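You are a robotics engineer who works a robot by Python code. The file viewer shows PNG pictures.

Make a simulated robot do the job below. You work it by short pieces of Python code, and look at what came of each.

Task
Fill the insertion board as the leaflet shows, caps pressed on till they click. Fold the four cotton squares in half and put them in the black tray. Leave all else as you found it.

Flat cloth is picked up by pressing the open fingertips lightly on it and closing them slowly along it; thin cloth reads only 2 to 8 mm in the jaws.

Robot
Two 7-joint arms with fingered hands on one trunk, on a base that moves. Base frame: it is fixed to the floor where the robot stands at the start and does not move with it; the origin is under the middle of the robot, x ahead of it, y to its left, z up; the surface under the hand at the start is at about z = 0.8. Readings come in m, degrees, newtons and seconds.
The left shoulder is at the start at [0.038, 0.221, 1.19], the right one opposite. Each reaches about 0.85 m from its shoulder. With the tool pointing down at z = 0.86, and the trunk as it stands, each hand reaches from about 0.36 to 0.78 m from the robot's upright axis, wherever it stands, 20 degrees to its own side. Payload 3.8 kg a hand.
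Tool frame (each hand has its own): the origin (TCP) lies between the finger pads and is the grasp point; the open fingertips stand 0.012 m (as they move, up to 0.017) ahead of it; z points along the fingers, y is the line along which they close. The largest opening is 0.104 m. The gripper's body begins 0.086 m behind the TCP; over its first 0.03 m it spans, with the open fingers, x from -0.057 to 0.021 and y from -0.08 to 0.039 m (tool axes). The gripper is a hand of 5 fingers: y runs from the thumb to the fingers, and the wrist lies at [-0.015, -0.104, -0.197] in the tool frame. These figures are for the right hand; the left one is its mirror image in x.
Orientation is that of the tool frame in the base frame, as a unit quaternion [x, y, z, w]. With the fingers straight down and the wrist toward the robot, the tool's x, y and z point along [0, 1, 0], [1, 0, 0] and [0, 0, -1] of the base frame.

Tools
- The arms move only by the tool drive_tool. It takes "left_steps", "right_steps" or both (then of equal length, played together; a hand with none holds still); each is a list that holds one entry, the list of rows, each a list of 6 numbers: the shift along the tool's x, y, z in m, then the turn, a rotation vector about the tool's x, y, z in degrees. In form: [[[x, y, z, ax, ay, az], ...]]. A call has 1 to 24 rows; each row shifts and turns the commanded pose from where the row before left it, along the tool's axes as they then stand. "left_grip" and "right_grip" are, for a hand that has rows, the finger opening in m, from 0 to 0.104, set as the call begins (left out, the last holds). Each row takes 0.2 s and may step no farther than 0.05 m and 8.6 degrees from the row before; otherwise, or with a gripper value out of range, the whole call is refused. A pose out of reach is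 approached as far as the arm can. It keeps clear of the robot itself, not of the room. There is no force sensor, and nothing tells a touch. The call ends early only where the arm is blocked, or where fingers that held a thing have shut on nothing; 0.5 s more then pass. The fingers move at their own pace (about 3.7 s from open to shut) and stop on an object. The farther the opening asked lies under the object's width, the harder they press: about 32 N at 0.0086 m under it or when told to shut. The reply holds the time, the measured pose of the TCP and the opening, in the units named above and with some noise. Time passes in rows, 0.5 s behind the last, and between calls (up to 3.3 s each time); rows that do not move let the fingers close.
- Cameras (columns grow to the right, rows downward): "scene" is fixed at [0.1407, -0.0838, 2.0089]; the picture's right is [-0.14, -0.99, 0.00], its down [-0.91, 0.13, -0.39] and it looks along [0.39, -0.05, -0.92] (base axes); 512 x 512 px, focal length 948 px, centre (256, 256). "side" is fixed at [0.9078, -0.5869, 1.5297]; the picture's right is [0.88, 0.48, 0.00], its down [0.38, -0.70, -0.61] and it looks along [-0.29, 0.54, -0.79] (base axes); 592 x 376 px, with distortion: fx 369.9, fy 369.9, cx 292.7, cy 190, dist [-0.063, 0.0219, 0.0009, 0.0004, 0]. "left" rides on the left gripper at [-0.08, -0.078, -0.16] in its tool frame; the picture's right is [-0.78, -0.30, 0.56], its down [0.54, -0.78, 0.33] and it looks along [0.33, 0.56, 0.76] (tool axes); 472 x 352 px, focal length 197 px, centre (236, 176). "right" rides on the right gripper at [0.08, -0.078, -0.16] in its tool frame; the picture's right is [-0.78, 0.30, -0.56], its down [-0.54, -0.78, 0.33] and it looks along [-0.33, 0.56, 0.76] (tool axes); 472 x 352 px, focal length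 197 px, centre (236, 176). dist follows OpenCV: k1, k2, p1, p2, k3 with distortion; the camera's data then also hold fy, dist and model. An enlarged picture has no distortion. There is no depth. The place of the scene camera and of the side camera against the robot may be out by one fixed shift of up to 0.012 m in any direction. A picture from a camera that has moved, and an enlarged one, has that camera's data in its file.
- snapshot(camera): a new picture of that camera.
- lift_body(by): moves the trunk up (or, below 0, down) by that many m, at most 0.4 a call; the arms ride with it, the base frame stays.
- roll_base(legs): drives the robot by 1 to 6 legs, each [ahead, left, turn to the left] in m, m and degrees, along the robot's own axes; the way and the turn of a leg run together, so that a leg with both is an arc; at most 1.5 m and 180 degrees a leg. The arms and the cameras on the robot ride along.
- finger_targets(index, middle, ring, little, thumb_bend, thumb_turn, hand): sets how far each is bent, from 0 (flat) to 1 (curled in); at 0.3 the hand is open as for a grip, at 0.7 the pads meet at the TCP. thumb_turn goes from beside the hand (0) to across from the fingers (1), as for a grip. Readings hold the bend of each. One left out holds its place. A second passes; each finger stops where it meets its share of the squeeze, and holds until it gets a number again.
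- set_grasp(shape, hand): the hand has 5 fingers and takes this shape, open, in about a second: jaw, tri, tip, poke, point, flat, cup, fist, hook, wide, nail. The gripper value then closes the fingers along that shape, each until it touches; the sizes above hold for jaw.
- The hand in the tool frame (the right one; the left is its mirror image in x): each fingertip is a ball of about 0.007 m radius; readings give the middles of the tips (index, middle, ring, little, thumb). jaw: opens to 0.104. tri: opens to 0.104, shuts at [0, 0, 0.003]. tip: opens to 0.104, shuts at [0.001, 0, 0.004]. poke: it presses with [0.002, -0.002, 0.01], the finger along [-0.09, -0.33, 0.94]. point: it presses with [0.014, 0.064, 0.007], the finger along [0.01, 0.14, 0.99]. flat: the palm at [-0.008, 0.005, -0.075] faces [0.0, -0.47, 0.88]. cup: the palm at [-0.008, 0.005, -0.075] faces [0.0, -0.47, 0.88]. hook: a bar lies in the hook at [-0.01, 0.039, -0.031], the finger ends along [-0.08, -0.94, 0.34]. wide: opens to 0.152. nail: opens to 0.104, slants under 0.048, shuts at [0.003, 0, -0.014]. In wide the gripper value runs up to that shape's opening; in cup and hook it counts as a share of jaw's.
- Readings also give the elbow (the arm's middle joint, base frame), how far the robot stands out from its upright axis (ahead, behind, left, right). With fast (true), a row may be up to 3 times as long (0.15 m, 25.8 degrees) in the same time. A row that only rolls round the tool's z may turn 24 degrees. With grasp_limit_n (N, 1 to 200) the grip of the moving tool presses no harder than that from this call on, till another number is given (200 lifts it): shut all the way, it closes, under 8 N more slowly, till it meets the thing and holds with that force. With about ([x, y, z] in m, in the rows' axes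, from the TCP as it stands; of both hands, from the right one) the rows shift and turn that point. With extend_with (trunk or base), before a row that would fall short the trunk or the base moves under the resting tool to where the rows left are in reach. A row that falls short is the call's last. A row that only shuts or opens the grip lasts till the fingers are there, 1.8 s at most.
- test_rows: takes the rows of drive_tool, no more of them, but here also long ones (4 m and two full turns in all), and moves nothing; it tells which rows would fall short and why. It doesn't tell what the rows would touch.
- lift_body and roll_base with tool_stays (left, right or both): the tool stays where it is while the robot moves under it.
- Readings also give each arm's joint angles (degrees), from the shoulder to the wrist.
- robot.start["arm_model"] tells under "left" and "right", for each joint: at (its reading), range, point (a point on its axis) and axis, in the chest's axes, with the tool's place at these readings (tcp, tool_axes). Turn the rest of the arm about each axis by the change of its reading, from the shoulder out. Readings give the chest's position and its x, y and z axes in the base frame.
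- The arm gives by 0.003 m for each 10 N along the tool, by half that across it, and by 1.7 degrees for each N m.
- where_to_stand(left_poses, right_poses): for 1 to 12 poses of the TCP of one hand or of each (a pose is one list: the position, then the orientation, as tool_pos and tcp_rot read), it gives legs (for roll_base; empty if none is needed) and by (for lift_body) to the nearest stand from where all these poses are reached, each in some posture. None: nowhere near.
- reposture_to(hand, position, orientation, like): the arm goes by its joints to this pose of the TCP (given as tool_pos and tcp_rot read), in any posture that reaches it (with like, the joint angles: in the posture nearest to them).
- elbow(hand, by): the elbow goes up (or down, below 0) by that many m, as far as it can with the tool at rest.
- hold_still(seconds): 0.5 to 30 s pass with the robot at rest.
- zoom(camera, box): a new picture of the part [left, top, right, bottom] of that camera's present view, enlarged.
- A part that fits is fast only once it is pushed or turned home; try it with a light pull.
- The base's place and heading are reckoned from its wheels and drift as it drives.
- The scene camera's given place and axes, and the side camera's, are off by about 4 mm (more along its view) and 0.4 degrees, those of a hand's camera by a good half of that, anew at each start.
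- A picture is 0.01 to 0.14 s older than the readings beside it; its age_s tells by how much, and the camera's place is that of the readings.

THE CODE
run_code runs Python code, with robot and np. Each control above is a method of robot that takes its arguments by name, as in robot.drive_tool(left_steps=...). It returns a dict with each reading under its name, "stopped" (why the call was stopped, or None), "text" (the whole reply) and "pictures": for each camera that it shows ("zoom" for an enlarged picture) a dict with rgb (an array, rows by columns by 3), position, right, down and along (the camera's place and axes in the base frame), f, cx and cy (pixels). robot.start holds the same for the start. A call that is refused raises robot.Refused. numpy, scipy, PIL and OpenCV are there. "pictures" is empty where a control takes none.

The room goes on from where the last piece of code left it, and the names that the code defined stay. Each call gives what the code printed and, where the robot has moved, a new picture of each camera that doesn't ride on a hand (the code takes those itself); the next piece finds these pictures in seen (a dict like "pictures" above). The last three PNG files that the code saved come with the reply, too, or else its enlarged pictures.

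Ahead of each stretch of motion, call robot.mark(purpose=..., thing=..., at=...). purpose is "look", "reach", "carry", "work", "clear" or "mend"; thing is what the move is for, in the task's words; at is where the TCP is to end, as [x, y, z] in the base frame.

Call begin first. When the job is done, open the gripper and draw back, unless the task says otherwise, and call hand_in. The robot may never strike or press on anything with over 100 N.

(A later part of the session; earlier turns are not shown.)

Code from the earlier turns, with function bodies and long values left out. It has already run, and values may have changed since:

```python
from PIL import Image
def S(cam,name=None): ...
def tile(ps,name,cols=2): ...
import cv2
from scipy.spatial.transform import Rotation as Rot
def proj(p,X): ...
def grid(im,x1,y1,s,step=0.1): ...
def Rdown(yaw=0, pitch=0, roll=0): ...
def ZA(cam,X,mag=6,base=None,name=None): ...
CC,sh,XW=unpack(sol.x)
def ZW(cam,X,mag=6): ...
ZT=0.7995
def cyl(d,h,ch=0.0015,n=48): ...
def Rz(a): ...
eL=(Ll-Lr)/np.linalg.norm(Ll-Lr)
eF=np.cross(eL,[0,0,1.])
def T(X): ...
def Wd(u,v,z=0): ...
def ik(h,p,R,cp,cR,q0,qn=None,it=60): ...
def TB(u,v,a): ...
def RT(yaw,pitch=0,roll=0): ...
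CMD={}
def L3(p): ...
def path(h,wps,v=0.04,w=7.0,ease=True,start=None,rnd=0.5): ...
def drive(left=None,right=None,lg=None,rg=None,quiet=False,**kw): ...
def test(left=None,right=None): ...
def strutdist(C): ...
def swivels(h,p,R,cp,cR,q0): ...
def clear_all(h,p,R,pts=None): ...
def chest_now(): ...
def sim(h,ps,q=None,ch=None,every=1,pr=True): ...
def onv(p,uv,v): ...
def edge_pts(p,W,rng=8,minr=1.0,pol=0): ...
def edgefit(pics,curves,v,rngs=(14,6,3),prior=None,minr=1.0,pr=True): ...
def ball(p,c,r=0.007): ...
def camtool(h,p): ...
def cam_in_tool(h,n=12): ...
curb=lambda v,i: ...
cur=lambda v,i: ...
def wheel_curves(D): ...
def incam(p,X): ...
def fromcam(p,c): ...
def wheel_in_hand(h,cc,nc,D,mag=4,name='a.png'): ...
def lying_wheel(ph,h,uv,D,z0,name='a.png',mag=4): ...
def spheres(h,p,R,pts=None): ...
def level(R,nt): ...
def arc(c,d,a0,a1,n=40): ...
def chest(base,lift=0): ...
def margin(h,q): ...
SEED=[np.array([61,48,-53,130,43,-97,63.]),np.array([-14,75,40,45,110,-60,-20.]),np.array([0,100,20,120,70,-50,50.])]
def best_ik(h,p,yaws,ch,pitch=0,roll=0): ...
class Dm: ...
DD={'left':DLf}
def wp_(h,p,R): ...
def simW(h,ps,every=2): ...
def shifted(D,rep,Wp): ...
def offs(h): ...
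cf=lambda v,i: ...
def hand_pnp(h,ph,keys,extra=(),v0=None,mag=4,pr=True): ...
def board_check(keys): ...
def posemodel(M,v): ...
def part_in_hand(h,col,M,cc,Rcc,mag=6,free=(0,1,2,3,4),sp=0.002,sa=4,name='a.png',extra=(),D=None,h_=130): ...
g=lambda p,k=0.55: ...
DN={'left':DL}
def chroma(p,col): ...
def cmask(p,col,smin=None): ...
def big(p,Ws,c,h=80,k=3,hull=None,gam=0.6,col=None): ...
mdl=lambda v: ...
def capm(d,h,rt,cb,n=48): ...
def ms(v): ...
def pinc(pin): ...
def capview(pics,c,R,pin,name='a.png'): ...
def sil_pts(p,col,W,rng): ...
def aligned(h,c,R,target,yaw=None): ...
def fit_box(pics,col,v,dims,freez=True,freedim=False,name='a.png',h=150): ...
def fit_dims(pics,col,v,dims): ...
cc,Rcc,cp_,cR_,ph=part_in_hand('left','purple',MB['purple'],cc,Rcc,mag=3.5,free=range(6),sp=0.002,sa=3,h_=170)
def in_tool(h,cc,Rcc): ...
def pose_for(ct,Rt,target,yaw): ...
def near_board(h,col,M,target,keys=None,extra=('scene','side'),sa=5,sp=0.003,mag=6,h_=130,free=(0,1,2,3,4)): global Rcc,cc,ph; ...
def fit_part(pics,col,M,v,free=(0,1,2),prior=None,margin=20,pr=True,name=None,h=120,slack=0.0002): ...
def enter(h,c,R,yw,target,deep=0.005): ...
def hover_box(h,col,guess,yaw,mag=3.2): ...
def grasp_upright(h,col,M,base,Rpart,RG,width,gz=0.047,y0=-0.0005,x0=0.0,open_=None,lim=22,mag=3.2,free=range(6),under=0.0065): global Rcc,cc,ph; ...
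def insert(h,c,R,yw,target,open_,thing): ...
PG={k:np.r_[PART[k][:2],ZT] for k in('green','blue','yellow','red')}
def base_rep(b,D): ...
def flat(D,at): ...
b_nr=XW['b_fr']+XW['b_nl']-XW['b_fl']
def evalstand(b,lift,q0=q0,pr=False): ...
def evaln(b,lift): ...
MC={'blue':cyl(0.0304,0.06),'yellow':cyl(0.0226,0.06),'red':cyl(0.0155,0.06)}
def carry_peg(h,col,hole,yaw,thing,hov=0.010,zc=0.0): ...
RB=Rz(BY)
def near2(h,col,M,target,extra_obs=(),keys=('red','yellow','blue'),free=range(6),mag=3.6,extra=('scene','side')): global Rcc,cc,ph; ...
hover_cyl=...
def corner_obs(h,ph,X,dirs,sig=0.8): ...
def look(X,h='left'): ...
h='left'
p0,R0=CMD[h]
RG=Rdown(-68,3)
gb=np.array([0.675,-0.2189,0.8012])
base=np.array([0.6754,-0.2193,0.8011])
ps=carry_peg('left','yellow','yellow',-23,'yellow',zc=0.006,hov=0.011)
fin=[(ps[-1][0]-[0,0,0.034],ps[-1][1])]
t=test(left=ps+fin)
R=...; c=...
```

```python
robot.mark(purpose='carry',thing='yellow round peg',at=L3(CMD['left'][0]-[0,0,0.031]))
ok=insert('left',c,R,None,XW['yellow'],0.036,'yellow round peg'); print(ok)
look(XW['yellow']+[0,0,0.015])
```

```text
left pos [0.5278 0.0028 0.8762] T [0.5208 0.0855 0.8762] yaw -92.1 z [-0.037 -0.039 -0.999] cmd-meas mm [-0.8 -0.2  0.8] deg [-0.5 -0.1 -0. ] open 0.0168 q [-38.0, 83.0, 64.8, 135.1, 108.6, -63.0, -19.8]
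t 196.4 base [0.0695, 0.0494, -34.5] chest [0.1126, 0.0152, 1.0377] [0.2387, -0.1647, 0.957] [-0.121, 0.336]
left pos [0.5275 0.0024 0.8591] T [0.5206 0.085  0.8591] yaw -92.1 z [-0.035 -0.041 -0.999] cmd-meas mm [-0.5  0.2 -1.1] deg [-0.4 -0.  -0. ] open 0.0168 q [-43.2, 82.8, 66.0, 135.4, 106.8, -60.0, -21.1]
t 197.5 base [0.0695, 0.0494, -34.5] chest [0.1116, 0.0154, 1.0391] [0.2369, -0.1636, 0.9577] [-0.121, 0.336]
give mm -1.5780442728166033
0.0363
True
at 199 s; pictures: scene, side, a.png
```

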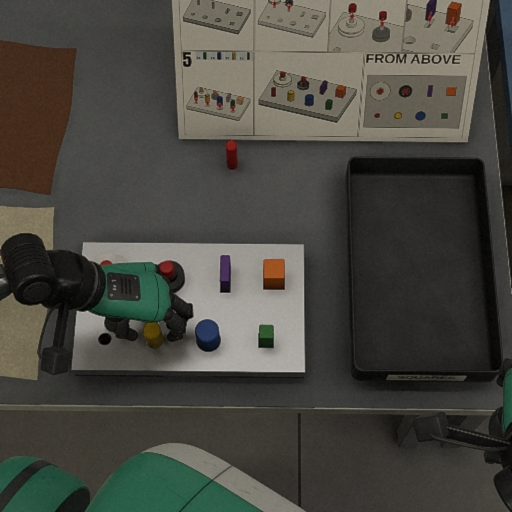

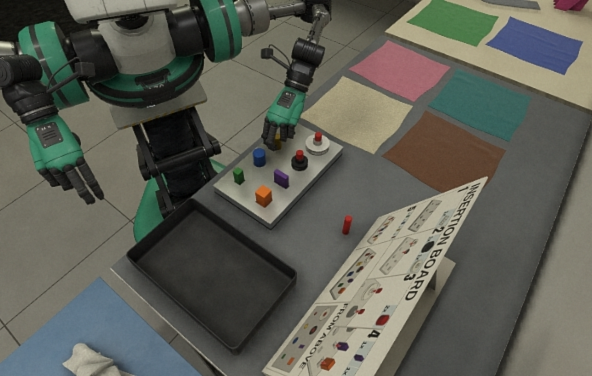

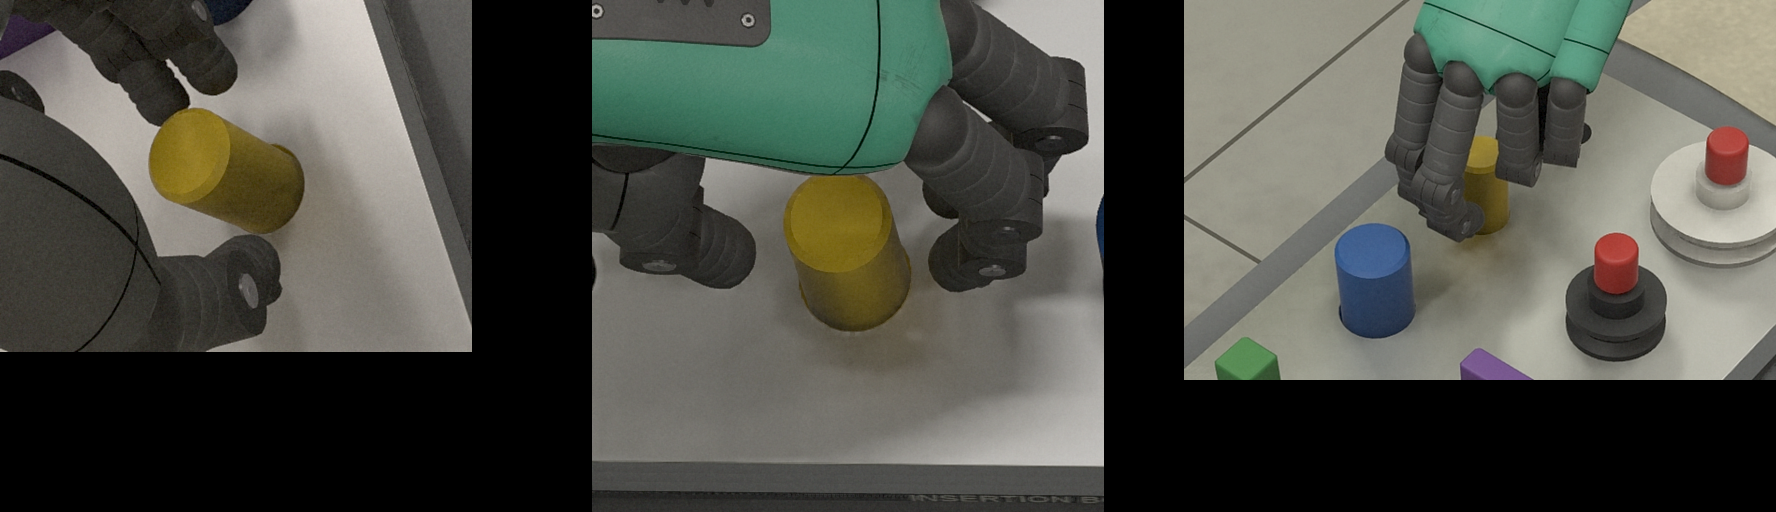

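```python
h='left'; p0,R0=CMD[h]; RG=Rdown(-60,3); gb=np.array([0.7821,-0.1377,0.8010])
ps=path(h,[(p0+[0,0,0.06],R0),(gb+[0,0,0.113]-[0.025,-0.012,0],RG),(gb+[0,0,0.088],RG)])
DD['left']=shifted(DD['left'],gb,PG['red'])
simW(h,ps+[(gb+[0,0,0.05],RG)],2); t=test(left=ps+[(gb+[0,0,0.05],RG)])
if 'every row' in t:
    robot.mark(purpose='reach',thing='red round peg',at=L3(gb+[0,0,0.05]))
    drive(left=ps)
    v1,v2=hover_cyl(h,'red',MC['red'],gb)
```

```text
0 [0.542 0.083 0.88 ] e 0.000 leaf 0.276(10) strut 0.292(10) wall 0.600 low 0.102 [-41.  83.  68. 135. 109. -63. -20.] elb [0.38 0.47 1.01]
2 [0.591 0.066 0.916] e 0.000 leaf 0.248(10) strut 0.262(10) wall 0.551 low 0.138 [-39.  92.  70. 126. 110. -62. -13.] elb [0.41 0.46 1.04]
4 [0.664 0.041 0.915] e 0.000 leaf 0.183(10) strut 0.195(10) wall 0.479 low 0.137 [-41. 104.  68. 114. 105. -56.  -6.] elb [0.45 0.42 1.07]
6 [0.737 0.017 0.913] e 0.000 leaf 0.119(10) strut 0.130(10) wall 0.406 low 0.136 [-44. 115.  67. 100. 103. -52.   0.] elb [0.49 0.38 1.09]
8 [ 0.806 -0.006  0.899] e 0.000 leaf 0.053(10) strut 0.061(10) wall 0.337 low 0.121 [-49. 127.  67.  83. 103. -48.   2.] elb [0.52 0.33 1.1 ]
10 [ 0.819 -0.009  0.85 ] e 0.000 leaf 0.017(10) strut 0.026(10) wall 0.324 low 0.072 [-55. 129.  65.  80. 103. -42.   0.] elb [0.52 0.32 1.08]
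every row is in reach
left fingertips at the last pose, as now bent (base frame): [[0.788, -0.163, 0.847], [0.803, -0.155, 0.847], [0.798, -0.116, 0.906], [0.809, -0.109, 0.914], [0.771, -0.115, 0.846]]
left pos [ 0.783  -0.1371  0.8877] T [ 0.7948 -0.0127  0.8877] yaw -60.3 z [ 0.03  -0.042 -0.999] cmd-meas mm [-0.9 -0.6  1.3] deg [-0.2  0.2  0.3] open 0.0366 q [-52.7, 128.7, 68.3, 79.3, 103.5, -47.2, -0.5]
t 202.2 base [0.0695, 0.0494, -34.5] chest [0.112, 0.0152, 1.0392] [0.2372, -0.1636, 0.9576] [-0.121, 0.336]
fit [(126, 0.36)] slack mm [-0.  0.] scale 1.000
free z [ 0.7789 -0.1368  0.8055] [-3.2  0.9  4.5]
fit [(127, 0.56)] slack mm [-0.  0.] scale 1.000
fixed z [ 0.7818 -0.1377  0.801 ] [-0.3 -0.   0. ]
at 202 s; pictures: scene, side, a.png
```

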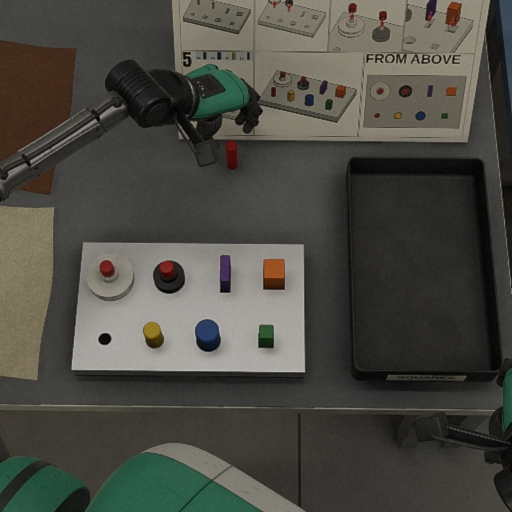

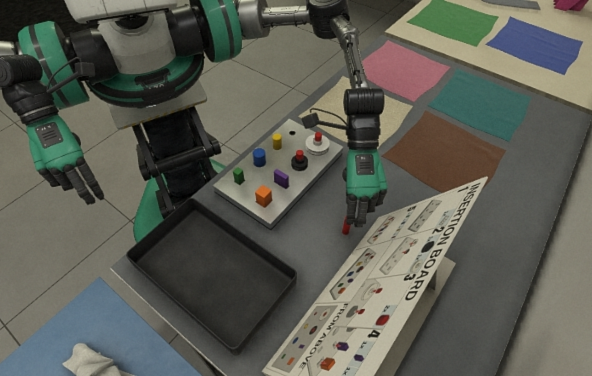

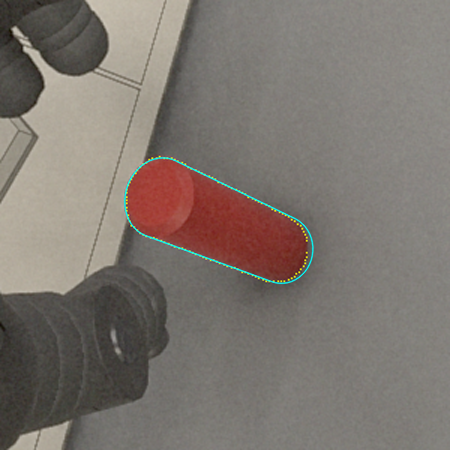

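```python
ph=S('left'); z=ZA('left',gb+[0,0,0.035],5,ph)
for d,ch_ in((0.0155,0.0015),(0.016,0.0015),(0.016,0.002),(0.0165,0.002),(0.0165,0.0015)):
    v=fit_part([z],'red',cyl(d,0.06,ch_),np.r_[gb,0,0,0],free=(0,1,2),name='r%d_%d.png'%(d*1e4,ch_*1e4),h=200); print(d,ch_,v[:3])
zs=ZW('scene',PG['red']+[0,0,0.03])
v=fit_part([zs],'red',cyl(0.016,0.06,0.002),np.r_[PG['red'],0,0,0],free=(0,1),name='a.png',h=120); print(v[:3])
```

```text
fit [(158, 0.39)] slack mm [-0.  0.] scale 1.000
0.0155 0.0015 [ 0.7787 -0.1368  0.8058]
fit [(177, 0.43)] slack mm [-0.  0.] scale 1.000
0.016 0.0015 [ 0.7829 -0.138   0.7991]
fit [(177, 0.36)] slack mm [-0.  0.] scale 1.000
0.016 0.002 [ 0.7821 -0.1378  0.8007]
fit [(177, 0.53)] slack mm [-0.  0.] scale 1.000
0.0165 0.002 [ 0.7838 -0.1383  0.7977]
fit [(177, 0.38)] slack mm [-0.  0.] scale 1.000
0.0165 0.0015 [ 0.7849 -0.1386  0.7956]
fit [(174, 0.3)] slack mm [-0.  0.] scale 1.000
[ 0.8069 -0.1374  0.7995]
at 202 s; pictures: r165_20.png, r165_15.png, a.png
```

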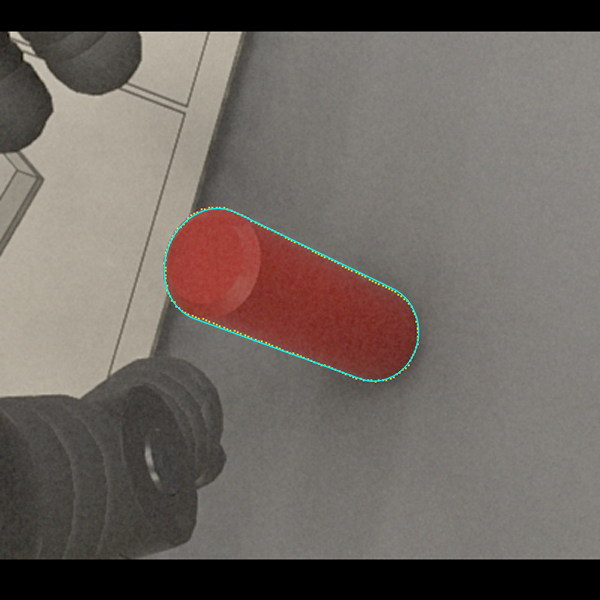

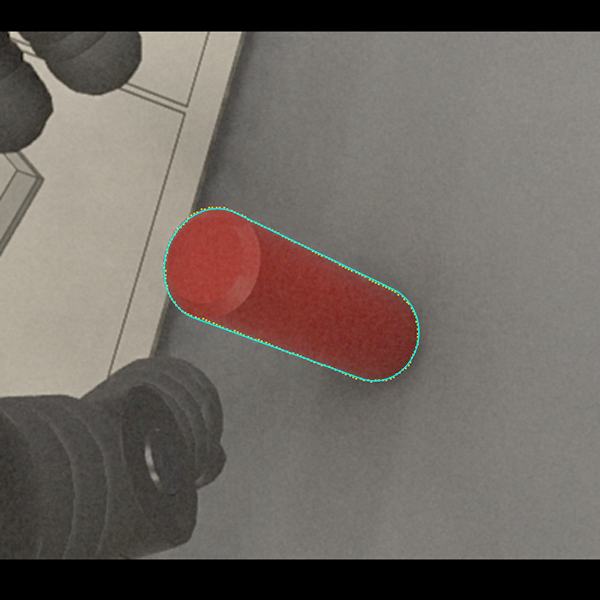

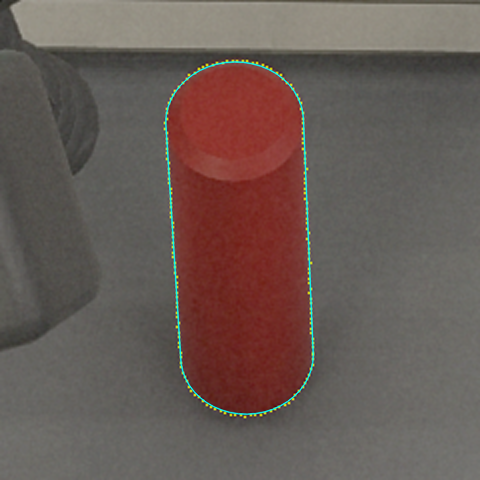

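```python
MC['red']=cyl(0.016,0.06,0.0018)
base=np.array([0.7822,-0.1378,0.8007])
robot.mark(purpose='reach',thing='red round peg',at=L3(base+[0,0,0.05]))
c,R=grasp_upright('left','red',MC['red'],base,np.eye(3),RG,0.0125,x0=-0.0002,y0=0.0006,mag=3.8,free=range(5),open_=0.028,under=0.006)
print(in_tool('left',cc,Rcc))
```

```text
left pos [ 0.7822 -0.1371  0.8511] T [ 0.794  -0.0128  0.8511] yaw -60.3 z [ 0.03  -0.042 -0.999] cmd-meas mm [-1.1 -0.5  1.4] deg [-0.2  0.2  0.3] open 0.009 q [-52.7, 129.1, 62.6, 80.5, 104.5, -41.4, -0.3]
t 204.9 base [0.0695, 0.0494, -34.5] chest [0.1125, 0.0148, 1.038] [0.2385, -0.1645, 0.9571] [-0.121, 0.336]
[[-0.0086, 0.0107, 0.0033], [0.0099, 0.0091, 0.0028], [0.025, -0.0071, -0.0595], [0.0361, -0.0083, -0.0661], [0.0003, -0.0121, 0.0019]]
fit [(133, 0.17)] slack mm [-0.  0.] scale 1.000
part [ 0.7834 -0.1364  0.8012] axis [-0.02  -0.026  0.999] yaw -0.0 shift mm [1.2 1.4 0.5]
(array([ 0.0012, -0.0026,  0.0498]), array([[ 0.8683,  0.495 , -0.0253],
       [ 0.4954, -0.8659,  0.0637],
       [ 0.0097, -0.068 , -0.9975]]))
at 205 s; pictures: scene, side, a.png
```

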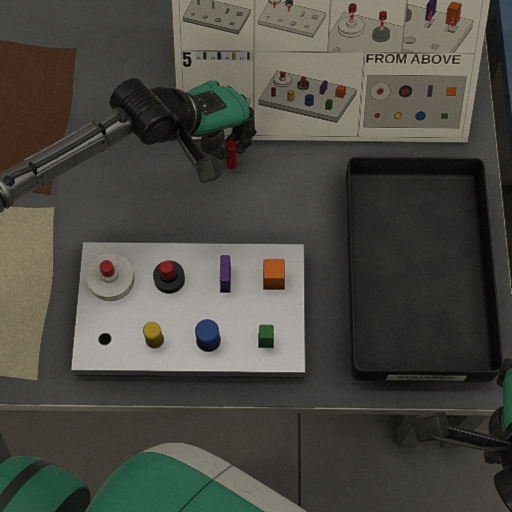

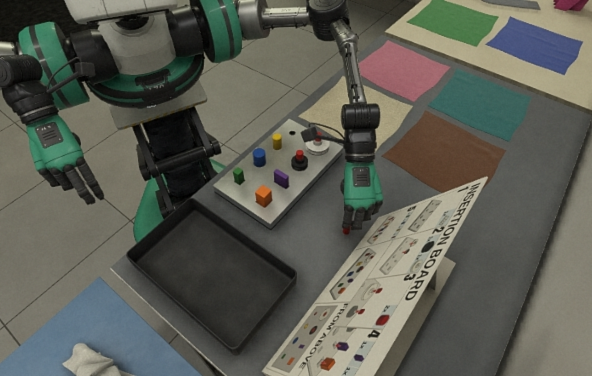

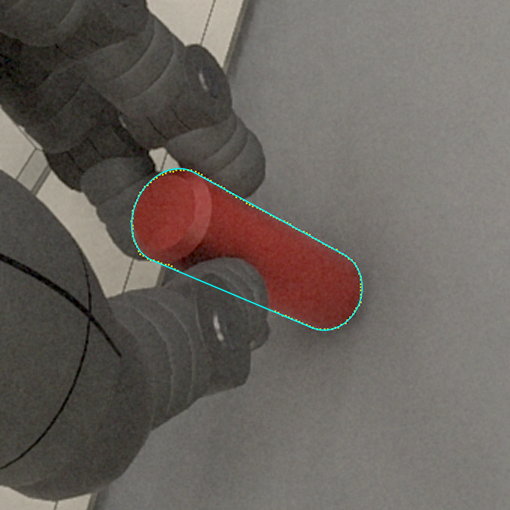

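```python
DD['left']=flat(DN['left'],DN['left'].rep(XW['yellow']+[0,0,0.03]))
DD['left'].t=DD['left'].t+[0.0006,0.0006,0]
ps=carry_peg('left','red','red',-28.7,'red',zc=0.008,hov=0.011)
fin=[(ps[-1][0]-[0,0,0.034],ps[-1][1])]
simW('left',ps+fin,2); t=test(left=ps+fin)
if 'every row' in t:
    robot.mark(purpose='carry',thing='red round peg',at=L3(fin[0][0]))
    drive(left=ps)
    ph=S('left'); Image.fromarray(cv2.resize(g(ph,0.8),None,fx=2,fy=2)).save('b.png')
```

```text
0 [ 0.817 -0.007  0.874] e 0.000 leaf 0.031(10) strut 0.039(10) wall 0.326 low 0.096 [-51. 129.  63.  80. 105. -44.  -0.] elb [0.52 0.32 1.09]
2 [0.803 0.001 0.941] e 0.000 leaf 0.076(10) strut 0.086(10) wall 0.340 low 0.164 [-44. 127.  66.  82. 108. -52.  -2.] elb [0.51 0.33 1.11]
4 [0.74  0.038 0.946] e 0.000 leaf 0.133(10) strut 0.148(10) wall 0.403 low 0.168 [-39. 114.  66.  97. 108. -56.  -5.] elb [0.48 0.39 1.1 ]
6 [0.676 0.074 0.946] e 0.000 leaf 0.189(10) strut 0.211(10) wall 0.467 low 0.169 [-35. 101.  67. 111. 109. -62. -10.] elb [0.44 0.43 1.07]
8 [0.612 0.111 0.947] e 0.000 leaf 0.246(10) strut 0.275(10) wall 0.530 low 0.170 [-32.  88.  69. 122. 112. -70. -16.] elb [0.4  0.47 1.03]
10 [0.55  0.146 0.941] e 0.000 leaf 0.303(10) strut 0.335(10) wall 0.593 low 0.136 [-30.  75.  72. 131. 116. -79. -23.] elb [0.35 0.48 0.99]
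12 [0.543 0.15  0.89 ] e 0.000 leaf 0.286(10) strut 0.320(10) wall 0.600 low 0.113 [-34.  69.  68. 135. 111. -75. -28.] elb [0.32 0.49 0.97]
13 [0.543 0.15  0.856] e 0.000 leaf 0.274(10) strut 0.308(10) wall 0.600 low 0.079 [-36.  67.  64. 135. 108. -71. -31.] elb [0.31 0.49 0.96]
every row is in reach
left fingertips at the last pose, as now bent (base frame): [[0.531, 0.056, 0.852], [0.549, 0.058, 0.852], [0.567, 0.077, 0.914], [0.578, 0.079, 0.92], [0.541, 0.079, 0.852]]
left pos [0.5404 0.0673 0.8891] T [0.5232 0.1512 0.8891] yaw -90.2 z [-0.02  -0.06  -0.998] cmd-meas mm [-0.6 -0.7  1.1] deg [-0.2  0.3 -0.2] open 0.0096 q [-31.7, 68.4, 65.6, 134.7, 110.2, -75.2, -27.8]
t 208.0 base [0.0695, 0.0494, -34.5] chest [0.112, 0.0155, 1.0396] [0.2366, -0.1633, 0.9578] [-0.121, 0.336]
at 208 s; pictures: scene, side, b.png
```

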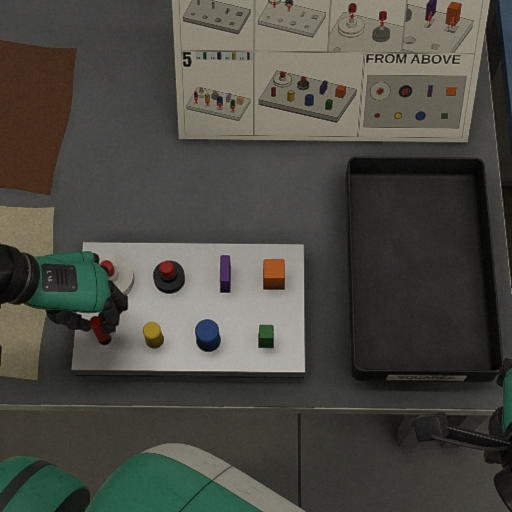

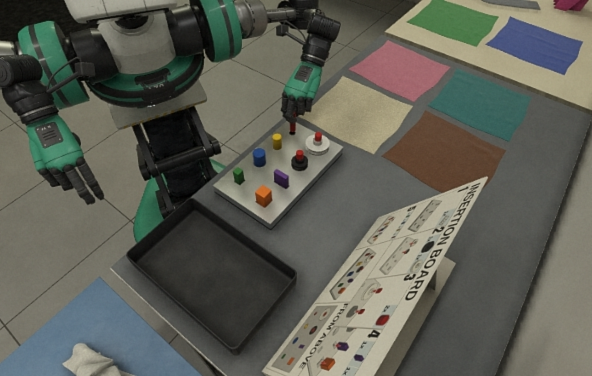

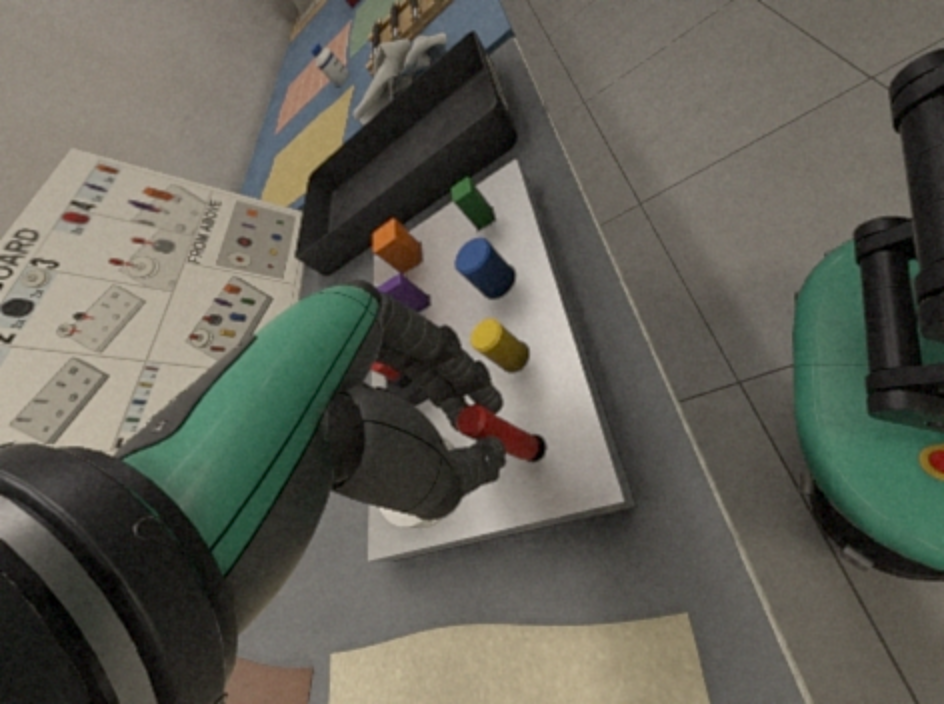

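```python
eo=[corner_obs('left',ph,b_nr,[RB[:,0],RB[:,1]]),corner_obs('left',ph,XW['b_nl'],[RB[:,0],-RB[:,1]]),corner_obs('left',ph,XW['b_fl'],[-RB[:,0],-RB[:,1]])]
c,R,yw=near2('left','red',MC['red'],XW['red'],eo,keys=(),free=range(5),mag=4.2)
zz=DN['left'].pic(ZA('left',DN['left'].rep(XW['red']),6,ph))
ring=np.array([XW['red']+0.0087*np.array([np.cos(a),np.sin(a),0]) for a in np.linspace(0,2*np.pi,24)])
ims=[]
for p in(zz,ZW('scene',XW['red']),ZW('side',XW['red'])):
    im=cv2.resize(g(p,0.7),None,fx=3,fy=3,interpolation=cv2.INTER_CUBIC); uv=proj(p,ring)*3; c0=uv.mean(0).astype(int)
    for u,v in uv: cv2.circle(im,(int(u),int(v)),1,(0,255,0),-1)
    ims.append(im[c0[1]-200:c0[1]+200,c0[0]-200:c0[0]+200])
tile(ims,'b.png',3)
```

```text
corner [236.2745 174.4974] [236.0124 176.026 ]
corner [238.0422 173.8839] [235.9664 176.0668]
corner [232.2718 175.3623] [236.0162 176.0835]
pnp [19.4 -5.2 -1.1] [-0.08  0.38  1.36] res [ 0.1 -0.1 -0.1 -0.1  0.1  0.1]
fit [(142, 0.59), (134, 0.29), (64, 0.46)] slack mm [-0.07  0.05  0.06  0.15  0.06  0.  ] scale 1.004
part [0.5605 0.0641 0.8377] axis [-0.008  0.005  1.   ] yaw -28.6 shift mm [-0.1  0.6 -0.2]
base off target mm [0.73 1.19 9.  ] tilt deg [-0.4  0.3] yaw off -19.7
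at 208 s; pictures: a.png, b.png
```

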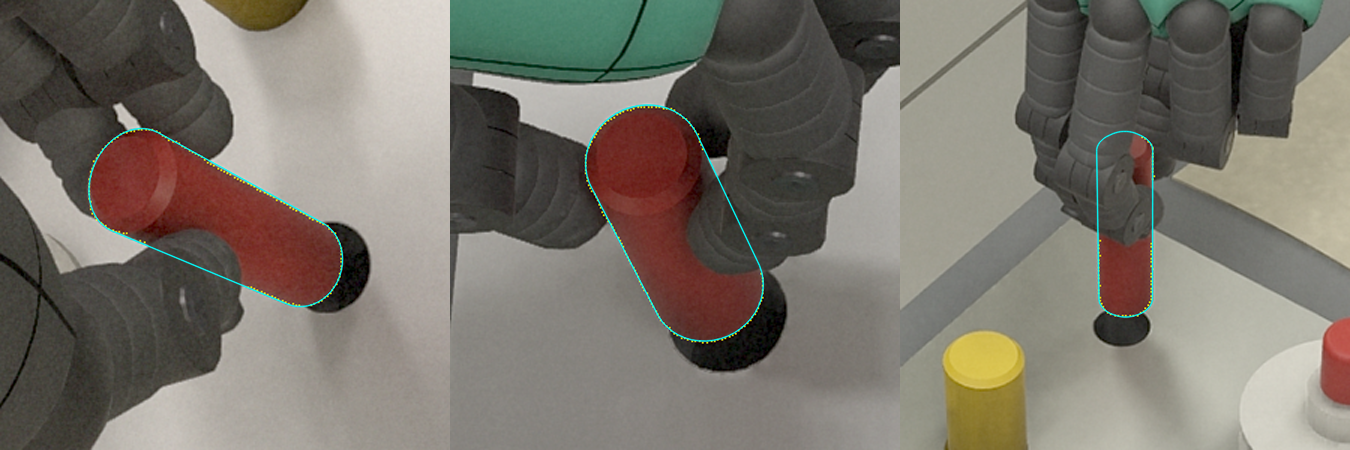

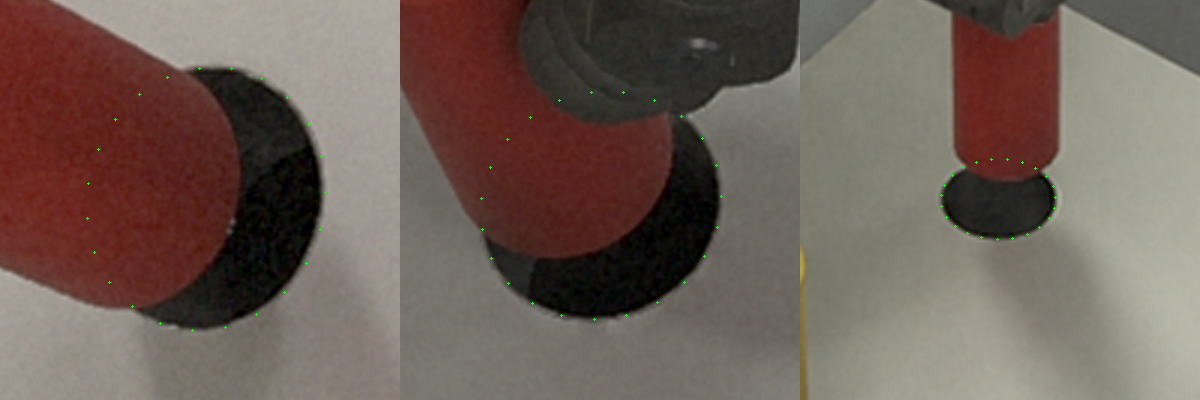

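```python
robot.mark(purpose='carry',thing='red round peg',at=L3(CMD['left'][0]-[0,0,0.032]))
ok=insert('left',c,R,None,XW['red'],0.032,'red round peg'); print(ok)
look(XW['red']+[0,0,0.015])
```

```text
left pos [0.54   0.0662 0.875 ] T [0.523 0.15  0.875] yaw -90.1 z [-0.028 -0.058 -0.998] cmd-meas mm [-0.6 -1.   1.2] deg [-0.1  0.3 -0.2] open 0.0099 q [-32.6, 67.9, 63.5, 134.9, 108.8, -73.6, -28.7]
t 209.3 base [0.0695, 0.0494, -34.5] chest [0.112, 0.0156, 1.0396] [0.2367, -0.1632, 0.9578] [-0.121, 0.336]
left pos [0.5405 0.0656 0.8578] T [0.5235 0.1495 0.8578] yaw -90.1 z [-0.026 -0.06  -0.998] cmd-meas mm [-1.1 -0.4 -0.6] deg [ 0.1  0.4 -0.3] open 0.0087 q [-33.6, 66.9, 61.1, 135.1, 106.8, -71.6, -30.3]
t 210.5 base [0.0694, 0.0494, -34.5] chest [0.1115, 0.0157, 1.0397] [0.2361, -0.1631, 0.9579] [-0.121, 0.336]
give mm -1.706619508120788
0.0327
True
at 212 s; pictures: scene, side, a.png
```

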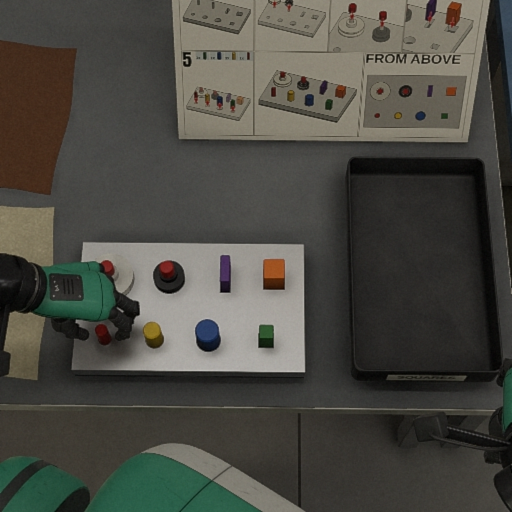

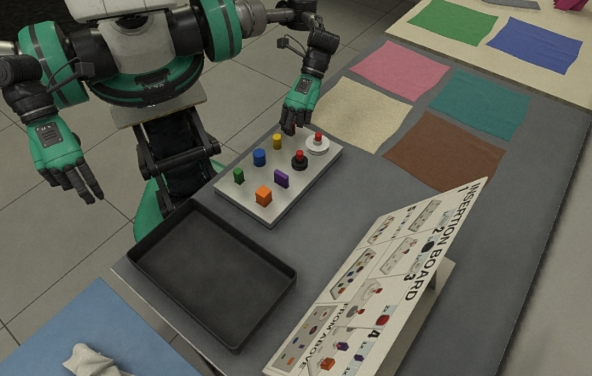

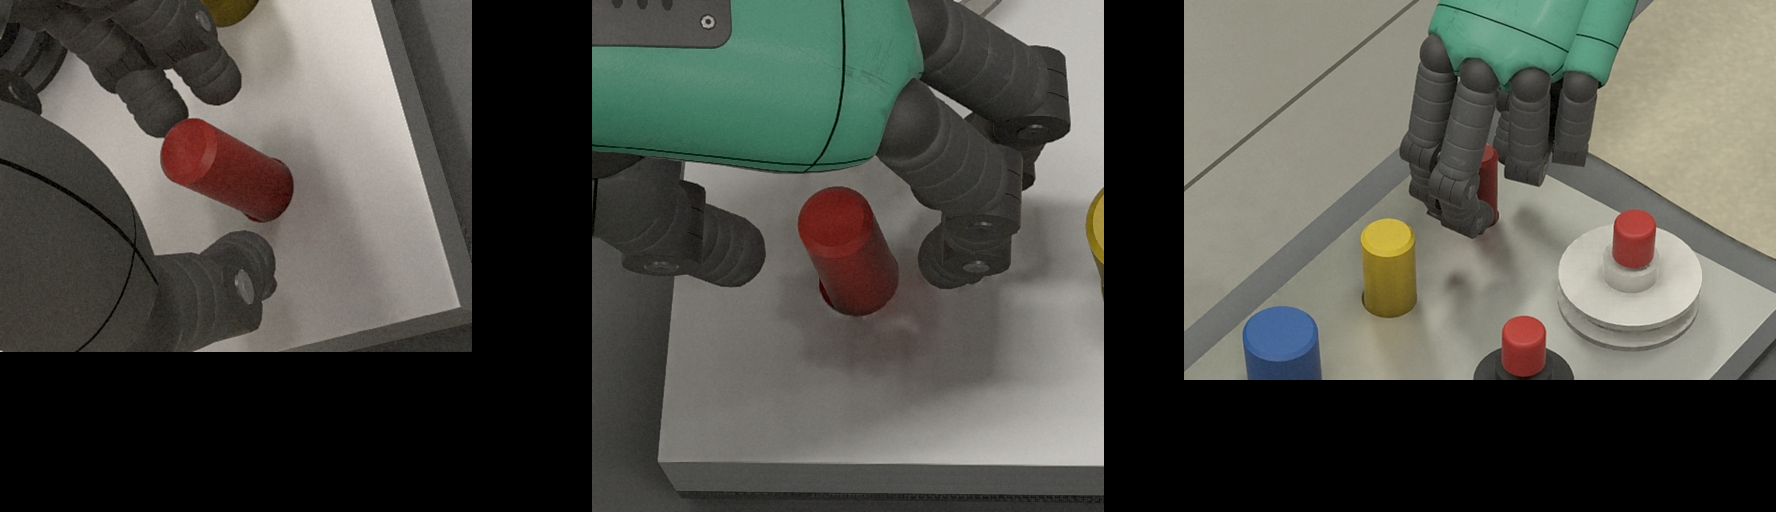

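```python
def tview(p,z,u0,u1,v0,v1,s):
    us=np.arange(u1,u0,-s); vs=np.arange(v1,v0,-s); UU,VV=np.meshgrid(us,vs,indexing='ij')
    Pt=UU.ravel()[:,None]*eF+VV.ravel()[:,None]*eL+[0,0,z]
    uv=proj(p,Pt)-0.5; front=((Pt-p['position'])@p['along'])>0.02; uv[~front]=-10
    return cv2.remap(p['rgb'],uv[:,0].reshape(UU.shape).astype(np.float32),uv[:,1].reshape(UU.shape).astype(np.float32),cv2.INTER_LINEAR)
zs=ZW('side',Wd(0.76,0.5,ZT),2.0)
Image.fromarray(zs['rgb']).save('b.png')
im=tview(zs,ZT+0.002,0.42,1.12,0.15,0.90,0.0008); Image.fromarray(grid(im,1.12,0.90,0.0008,0.05)).save('a.png')
zt=ZW('scene',Wd(0.65,-0.27,ZT+0.02),2.0)
im=tview(zt,0.845,0.45,0.87,-0.42,-0.12,0.0005); Image.fromarray(grid(g(dict(rgb=im),0.6),0.87,-0.12,0.0005,0.05)).save('c.png')
```

```text
at 212 s; pictures: b.png, a.png, c.png
```

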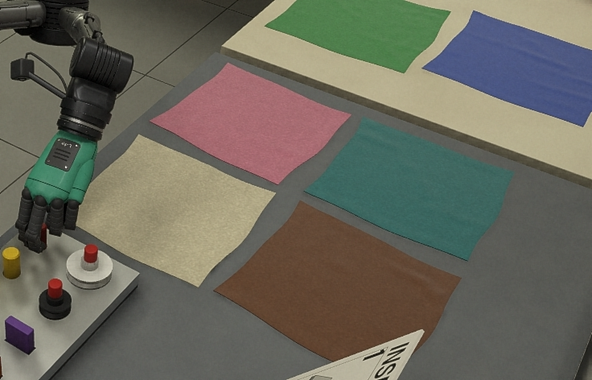

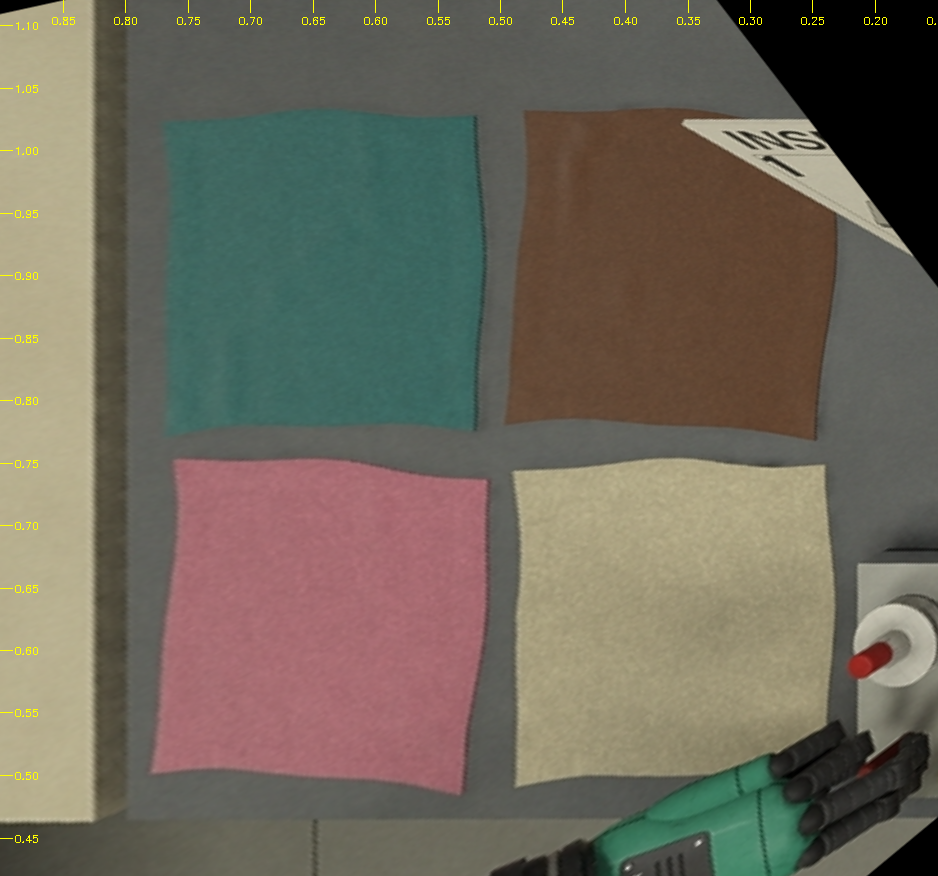

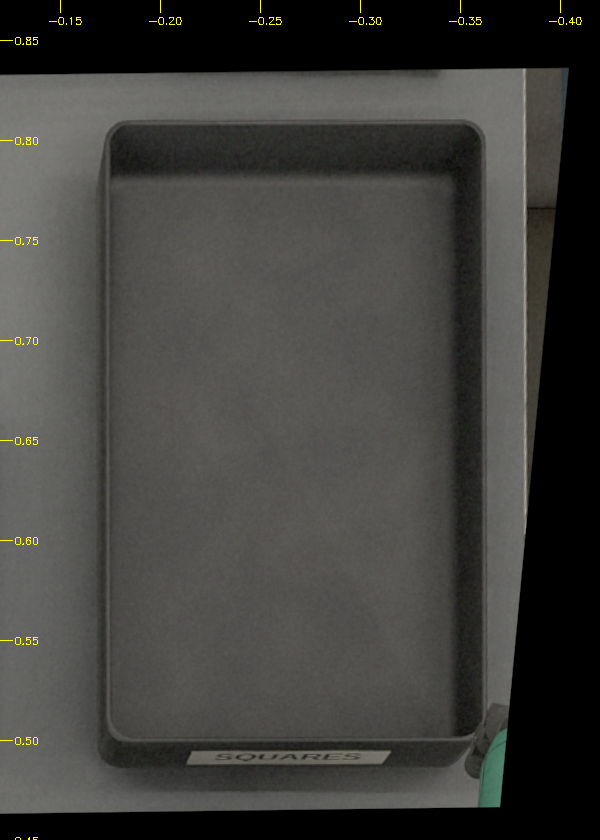

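```python
print(SEED)
QN={'left':np.array([55,45,-55,110,50,-70,50.]),'right':np.array([55,45,-55,110,50,-70,50.])}
def solve(h,p,R,ch,q=None,qn=None):
    q,e,pts=ik(h,p,R,*ch,QN[h] if q is None else q,qn=QN[h] if qn is None else qn,it=45)
    return q,e,pts
def mscore(h,q,e):
    if e>0.001: return -e*1000
    return min(margin(h,q),(q[3]-25)*0.7,90-q[1])
def traystand(b,lift,aL=10,aR=20,pit=-20,pr=False):
    ch=chest(b,lift); w=1e9
    for h,u,psi in(('left',0.76,-90-aL),('right',0.55,-90+aR)):
        q=None
        for v,z,k in((-0.14,1.0,0),(-0.22,0.92,0.5),(-0.31,0.85,1)):
            R=Rot.from_rotvec(eF*np.radians(-pit*k)).as_matrix()@RT(psi)
            q,e,pts=solve(h,Wd(u,v,z),R,ch,q); m=mscore(h,q,e); w=min(w,m)
            if pr: print(h,v,z,round(m,1),q.round(),'elb',T(pts[3]).round(2),'wr',T(pts[5]).round(2),'toolz',T(R[:,2]).round(2))
            elif w<-40: return w
    return w
res=[]
for lift in(0,-0.06):
  for a in(-35,-45,-55,-65,-75):
    for u in(0.18,0.24):
      for v in(-0.08,0,0.08,0.16,0.24):
        res.append((round(float(traystand(TB(u,v,a),lift)),1),lift,a,u,v))
res.sort(reverse=True); print(res[:20])
r0=res[0]; traystand(TB(r0[3],r0[4],r0[2]),r0[1],pr=True)
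```

```text
[array([ 61.,  48., -53., 130.,  43., -97.,  63.]), array([-14.,  75.,  40.,  45., 110., -60., -20.]), array([  0., 100.,  20., 120.,  70., -50.,  50.])]
[(4.2, 0, -55, 0.24, 0.08), (3.9, -0.06, -65, 0.24, 0.16), (3.8, -0.06, -45, 0.18, 0), (3.7, -0.06, -45, 0.24, 0.08), (3.5, 0, -35, 0.18, -0.08), (3.4, 0, -35, 0.24, 0), (3.0, -0.06, -55, 0.18, 0.08), (2.0, 0, -35, 0.24, -0.08), (2.0, 0, -45, 0.24, 0), (2.0, 0, -45, 0.18, 0), (2.0, -0.06, -35, 0.24, 0), (2.0, -0.06, -35, 0.24, -0.08), (2.0, -0.06, -35, 0.18, 0), (2.0, -0.06, -35, 0.18, -0.08), (2.0, -0.06, -45, 0.24, 0), (2.0, -0.06, -55, 0.24, 0.08), (1.5, 0, -65, 0.24, 0.16), (-1.8, -0.06, -75, 0.24, 0.24), (-3.2, 0, -55, 0.18, 0), (-3.5, -0.06, -65, 0.18, 0.16)]
left -0.14 1.0 12.8 [ 50.  77. -38. 108.  96. -64. -20.] elb [0.72 0.28 1.15] wr [ 0.79 -0.04  1.2 ] toolz [ 0.  0. -1.]
left -0.22 0.92 38.4 [ 58.  52. -47.  89.  77. -75. -19.] elb [0.72 0.16 1.08] wr [ 0.79 -0.16  1.13] toolz [-0.    0.17 -0.98]
left -0.31 0.85 16.5 [ 69.  24. -54.  49.  67. -77. -28.] elb [0.67 0.02 1.08] wr [ 0.79 -0.28  1.07] toolz [-0.    0.34 -0.94]
right -0.14 1.0 4.2 [  95.   -2.  -88.  106.   57. -111.  117.] elb [ 0.28 -0.29  1.19] wr [ 0.5  -0.05  1.2 ] toolz [ 0.  0. -1.]
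right -0.22 0.92 6.9 [  62.    8.  -70.  103.   30. -108.   90.] elb [ 0.21 -0.29  1.04] wr [ 0.5  -0.16  1.13] toolz [-0.    0.17 -0.98]
right -0.31 0.85 25.5 [ 59.  16. -65.  89.  38. -90.  77.] elb [ 0.17 -0.3   1.03] wr [ 0.5  -0.29  1.07] toolz [-0.    0.34 -0.94]
at 212 s; pictures: none, as the robot has not moved
```

```python
def chestp(base,lift):
    if lift<=0: return chest(base,lift)
    R=Rz(base[2]); return R@np.array([-0.0018-0.1*lift,0,1.1934+lift])+[base[0],base[1],0], R@Rot.from_euler('y',max(0,5.6-40*lift),degrees=True).as_matrix()
def RP(psi,pit): return Rot.from_rotvec(eF*np.radians(-pit)).as_matrix()@RT(psi)
V1=((-0.14,1.0,20),(-0.22,0.92,0),(-0.31,0.85,-15)); V2=((-0.14,1.0,25),(-0.39,0.94,20),(-0.235,0.85,20))
def traystand(b,lift,V,aL=0,aR=25,pr=False):
    ch=chestp(b,lift); w=1e9
    for h,u,psi in(('right',0.55,-90+aR),('left',0.76,-90-aL)):
        q=None
        for v,z,pit in V:
            R=RP(psi,pit)
            q,e,pts=solve(h,Wd(u,v,z),R,ch,q); m=mscore(h,q,e); w=min(w,m)
            if pr: print(h,v,z,round(m,1),q.round(),'elb',T(pts[3]).round(2),'wr',T(pts[5]).round(2),'toolz',T(R[:,2]).round(2))
            elif w<0: return w
    return w
for V in(V1,V2):
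  res=[]
  for lift in(0.08,0):
    for a in(-35,-45,-55,-65):
      for u in(0.18,0.24):
        for v in(-0.08,0,0.08,0.16):
          res.append((round(float(traystand(TB(u,v,a),lift,V)),1),lift,a,u,v))
  res.sort(reverse=True); print(res[:14])
  r0=res[0]; traystand(TB(r0[3],r0[4],r0[2]),r0[1],V,pr=True)
```

```text
[(3.5, 0, -35, 0.24, 0), (2.3, 0, -45, 0.24, 0.08), (2.0, 0.08, -35, 0.24, 0), (0.6, 0.08, -55, 0.24, 0.08), (-0.0, 0, -35, 0.18, 0), (-0.8, 0, -55, 0.18, 0.08), (-1.2, 0.08, -45, 0.24, 0), (-1.5, 0.08, -65, 0.24, 0.16), (-2.5, 0, -55, 0.24, 0.16), (-2.7, 0, -45, 0.24, 0), (-3.6, 0, -35, 0.18, 0.16), (-4.2, 0, -65, 0.18, 0.16), (-4.5, 0.08, -65, 0.18, 0.16), (-4.7, 0.08, -55, 0.18, 0.08)]
right -0.14 1.0 5.9 [ 124.  -14. -108.  109.   85. -109.  142.] elb [ 0.4  -0.26  1.31] wr [0.49 0.01 1.16] toolz [ 0.   -0.34 -0.94]
right -0.22 0.92 3.5 [  85.   19.  -95.  120.   48. -112.  126.] elb [ 0.33 -0.42  1.14] wr [ 0.49 -0.13  1.12] toolz [ 0.  0. -1.]
right -0.31 0.85 16.4 [ 47.  36. -61. 117.  30. -99.  95.] elb [ 0.2  -0.43  1.01] wr [ 0.49 -0.28  1.06] toolz [-0.    0.26 -0.97]
left -0.14 1.0 30.1 [ 35.  60. -24. 111.  93. -55. -28.] elb [0.62 0.3  1.07] wr [0.78 0.03 1.15] toolz [ 0.   -0.34 -0.94]
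left -0.22 0.92 47.2 [ 59.  41. -52.  92.  73. -66. -17.] elb [0.66 0.19 1.06] wr [ 0.78 -0.12  1.12] toolz [ 0.  0. -1.]
left -0.31 0.85 21.1 [ 69.  13. -61.  55.  64. -71. -21.] elb [0.64 0.04 1.07] wr [ 0.78 -0.26  1.07] toolz [-0.    0.26 -0.97]
[(4.3, 0.08, -45, 0.24, 0.08), (4.2, 0, -45, 0.18, 0.08), (3.4, 0, -55, 0.24, 0.16), (2.5, 0, -45, 0.24, 0.08), (2.3, 0.08, -55, 0.18, 0.08), (2.1, 0, -35, 0.18, 0), (2.0, 0.08, -35, 0.24, 0), (2.0, 0.08, -45, 0.24, 0), (2.0, 0, -35, 0.24, 0.08), (2.0, 0, -35, 0.24, 0), (1.0, 0.08, -35, 0.18, 0), (-0.1, 0.08, -65, 0.18, 0.16), (-0.7, 0.08, -55, 0.24, 0.08), (-1.3, 0.08, -55, 0.24, 0.16)]
right -0.14 1.0 4.3 [  17.  -11.  -65.  105.  -57. -111.   54.] elb [ 0.22 -0.1   1.  ] wr [0.49 0.02 1.14] toolz [-0.   -0.42 -0.91]
right -0.39 0.94 22.7 [ 53.  28. -74.  99.   0. -92.  80.] elb [ 0.18 -0.33  1.11] wr [ 0.49 -0.24  1.1 ] toolz [ 0.   -0.34 -0.94]
right -0.235 0.85 12.9 [  45.   13.  -87.   93.  -10. -102.   95.] elb [ 0.22 -0.26  1.06] wr [ 0.49 -0.08  1.01] toolz [ 0.   -0.34 -0.94]
left -0.14 1.0 28.1 [ 21.  62. -27. 106.  92. -34. -34.] elb [0.65 0.34 1.14] wr [0.78 0.04 1.13] toolz [-0.   -0.42 -0.91]
left -0.39 0.94 14.2 [ 58.  12. -46.  45.  76. -38. -42.] elb [0.62 0.07 1.12] wr [ 0.78 -0.22  1.09] toolz [ 0.   -0.34 -0.94]
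left -0.235 0.85 34.1 [ 33.  35. -41.  74.  83. -33. -46.] elb [0.63 0.22 1.07] wr [ 0.77 -0.07  1.  ] toolz [ 0.   -0.34 -0.94]
at 212 s; pictures: none, as the robot has not moved
```

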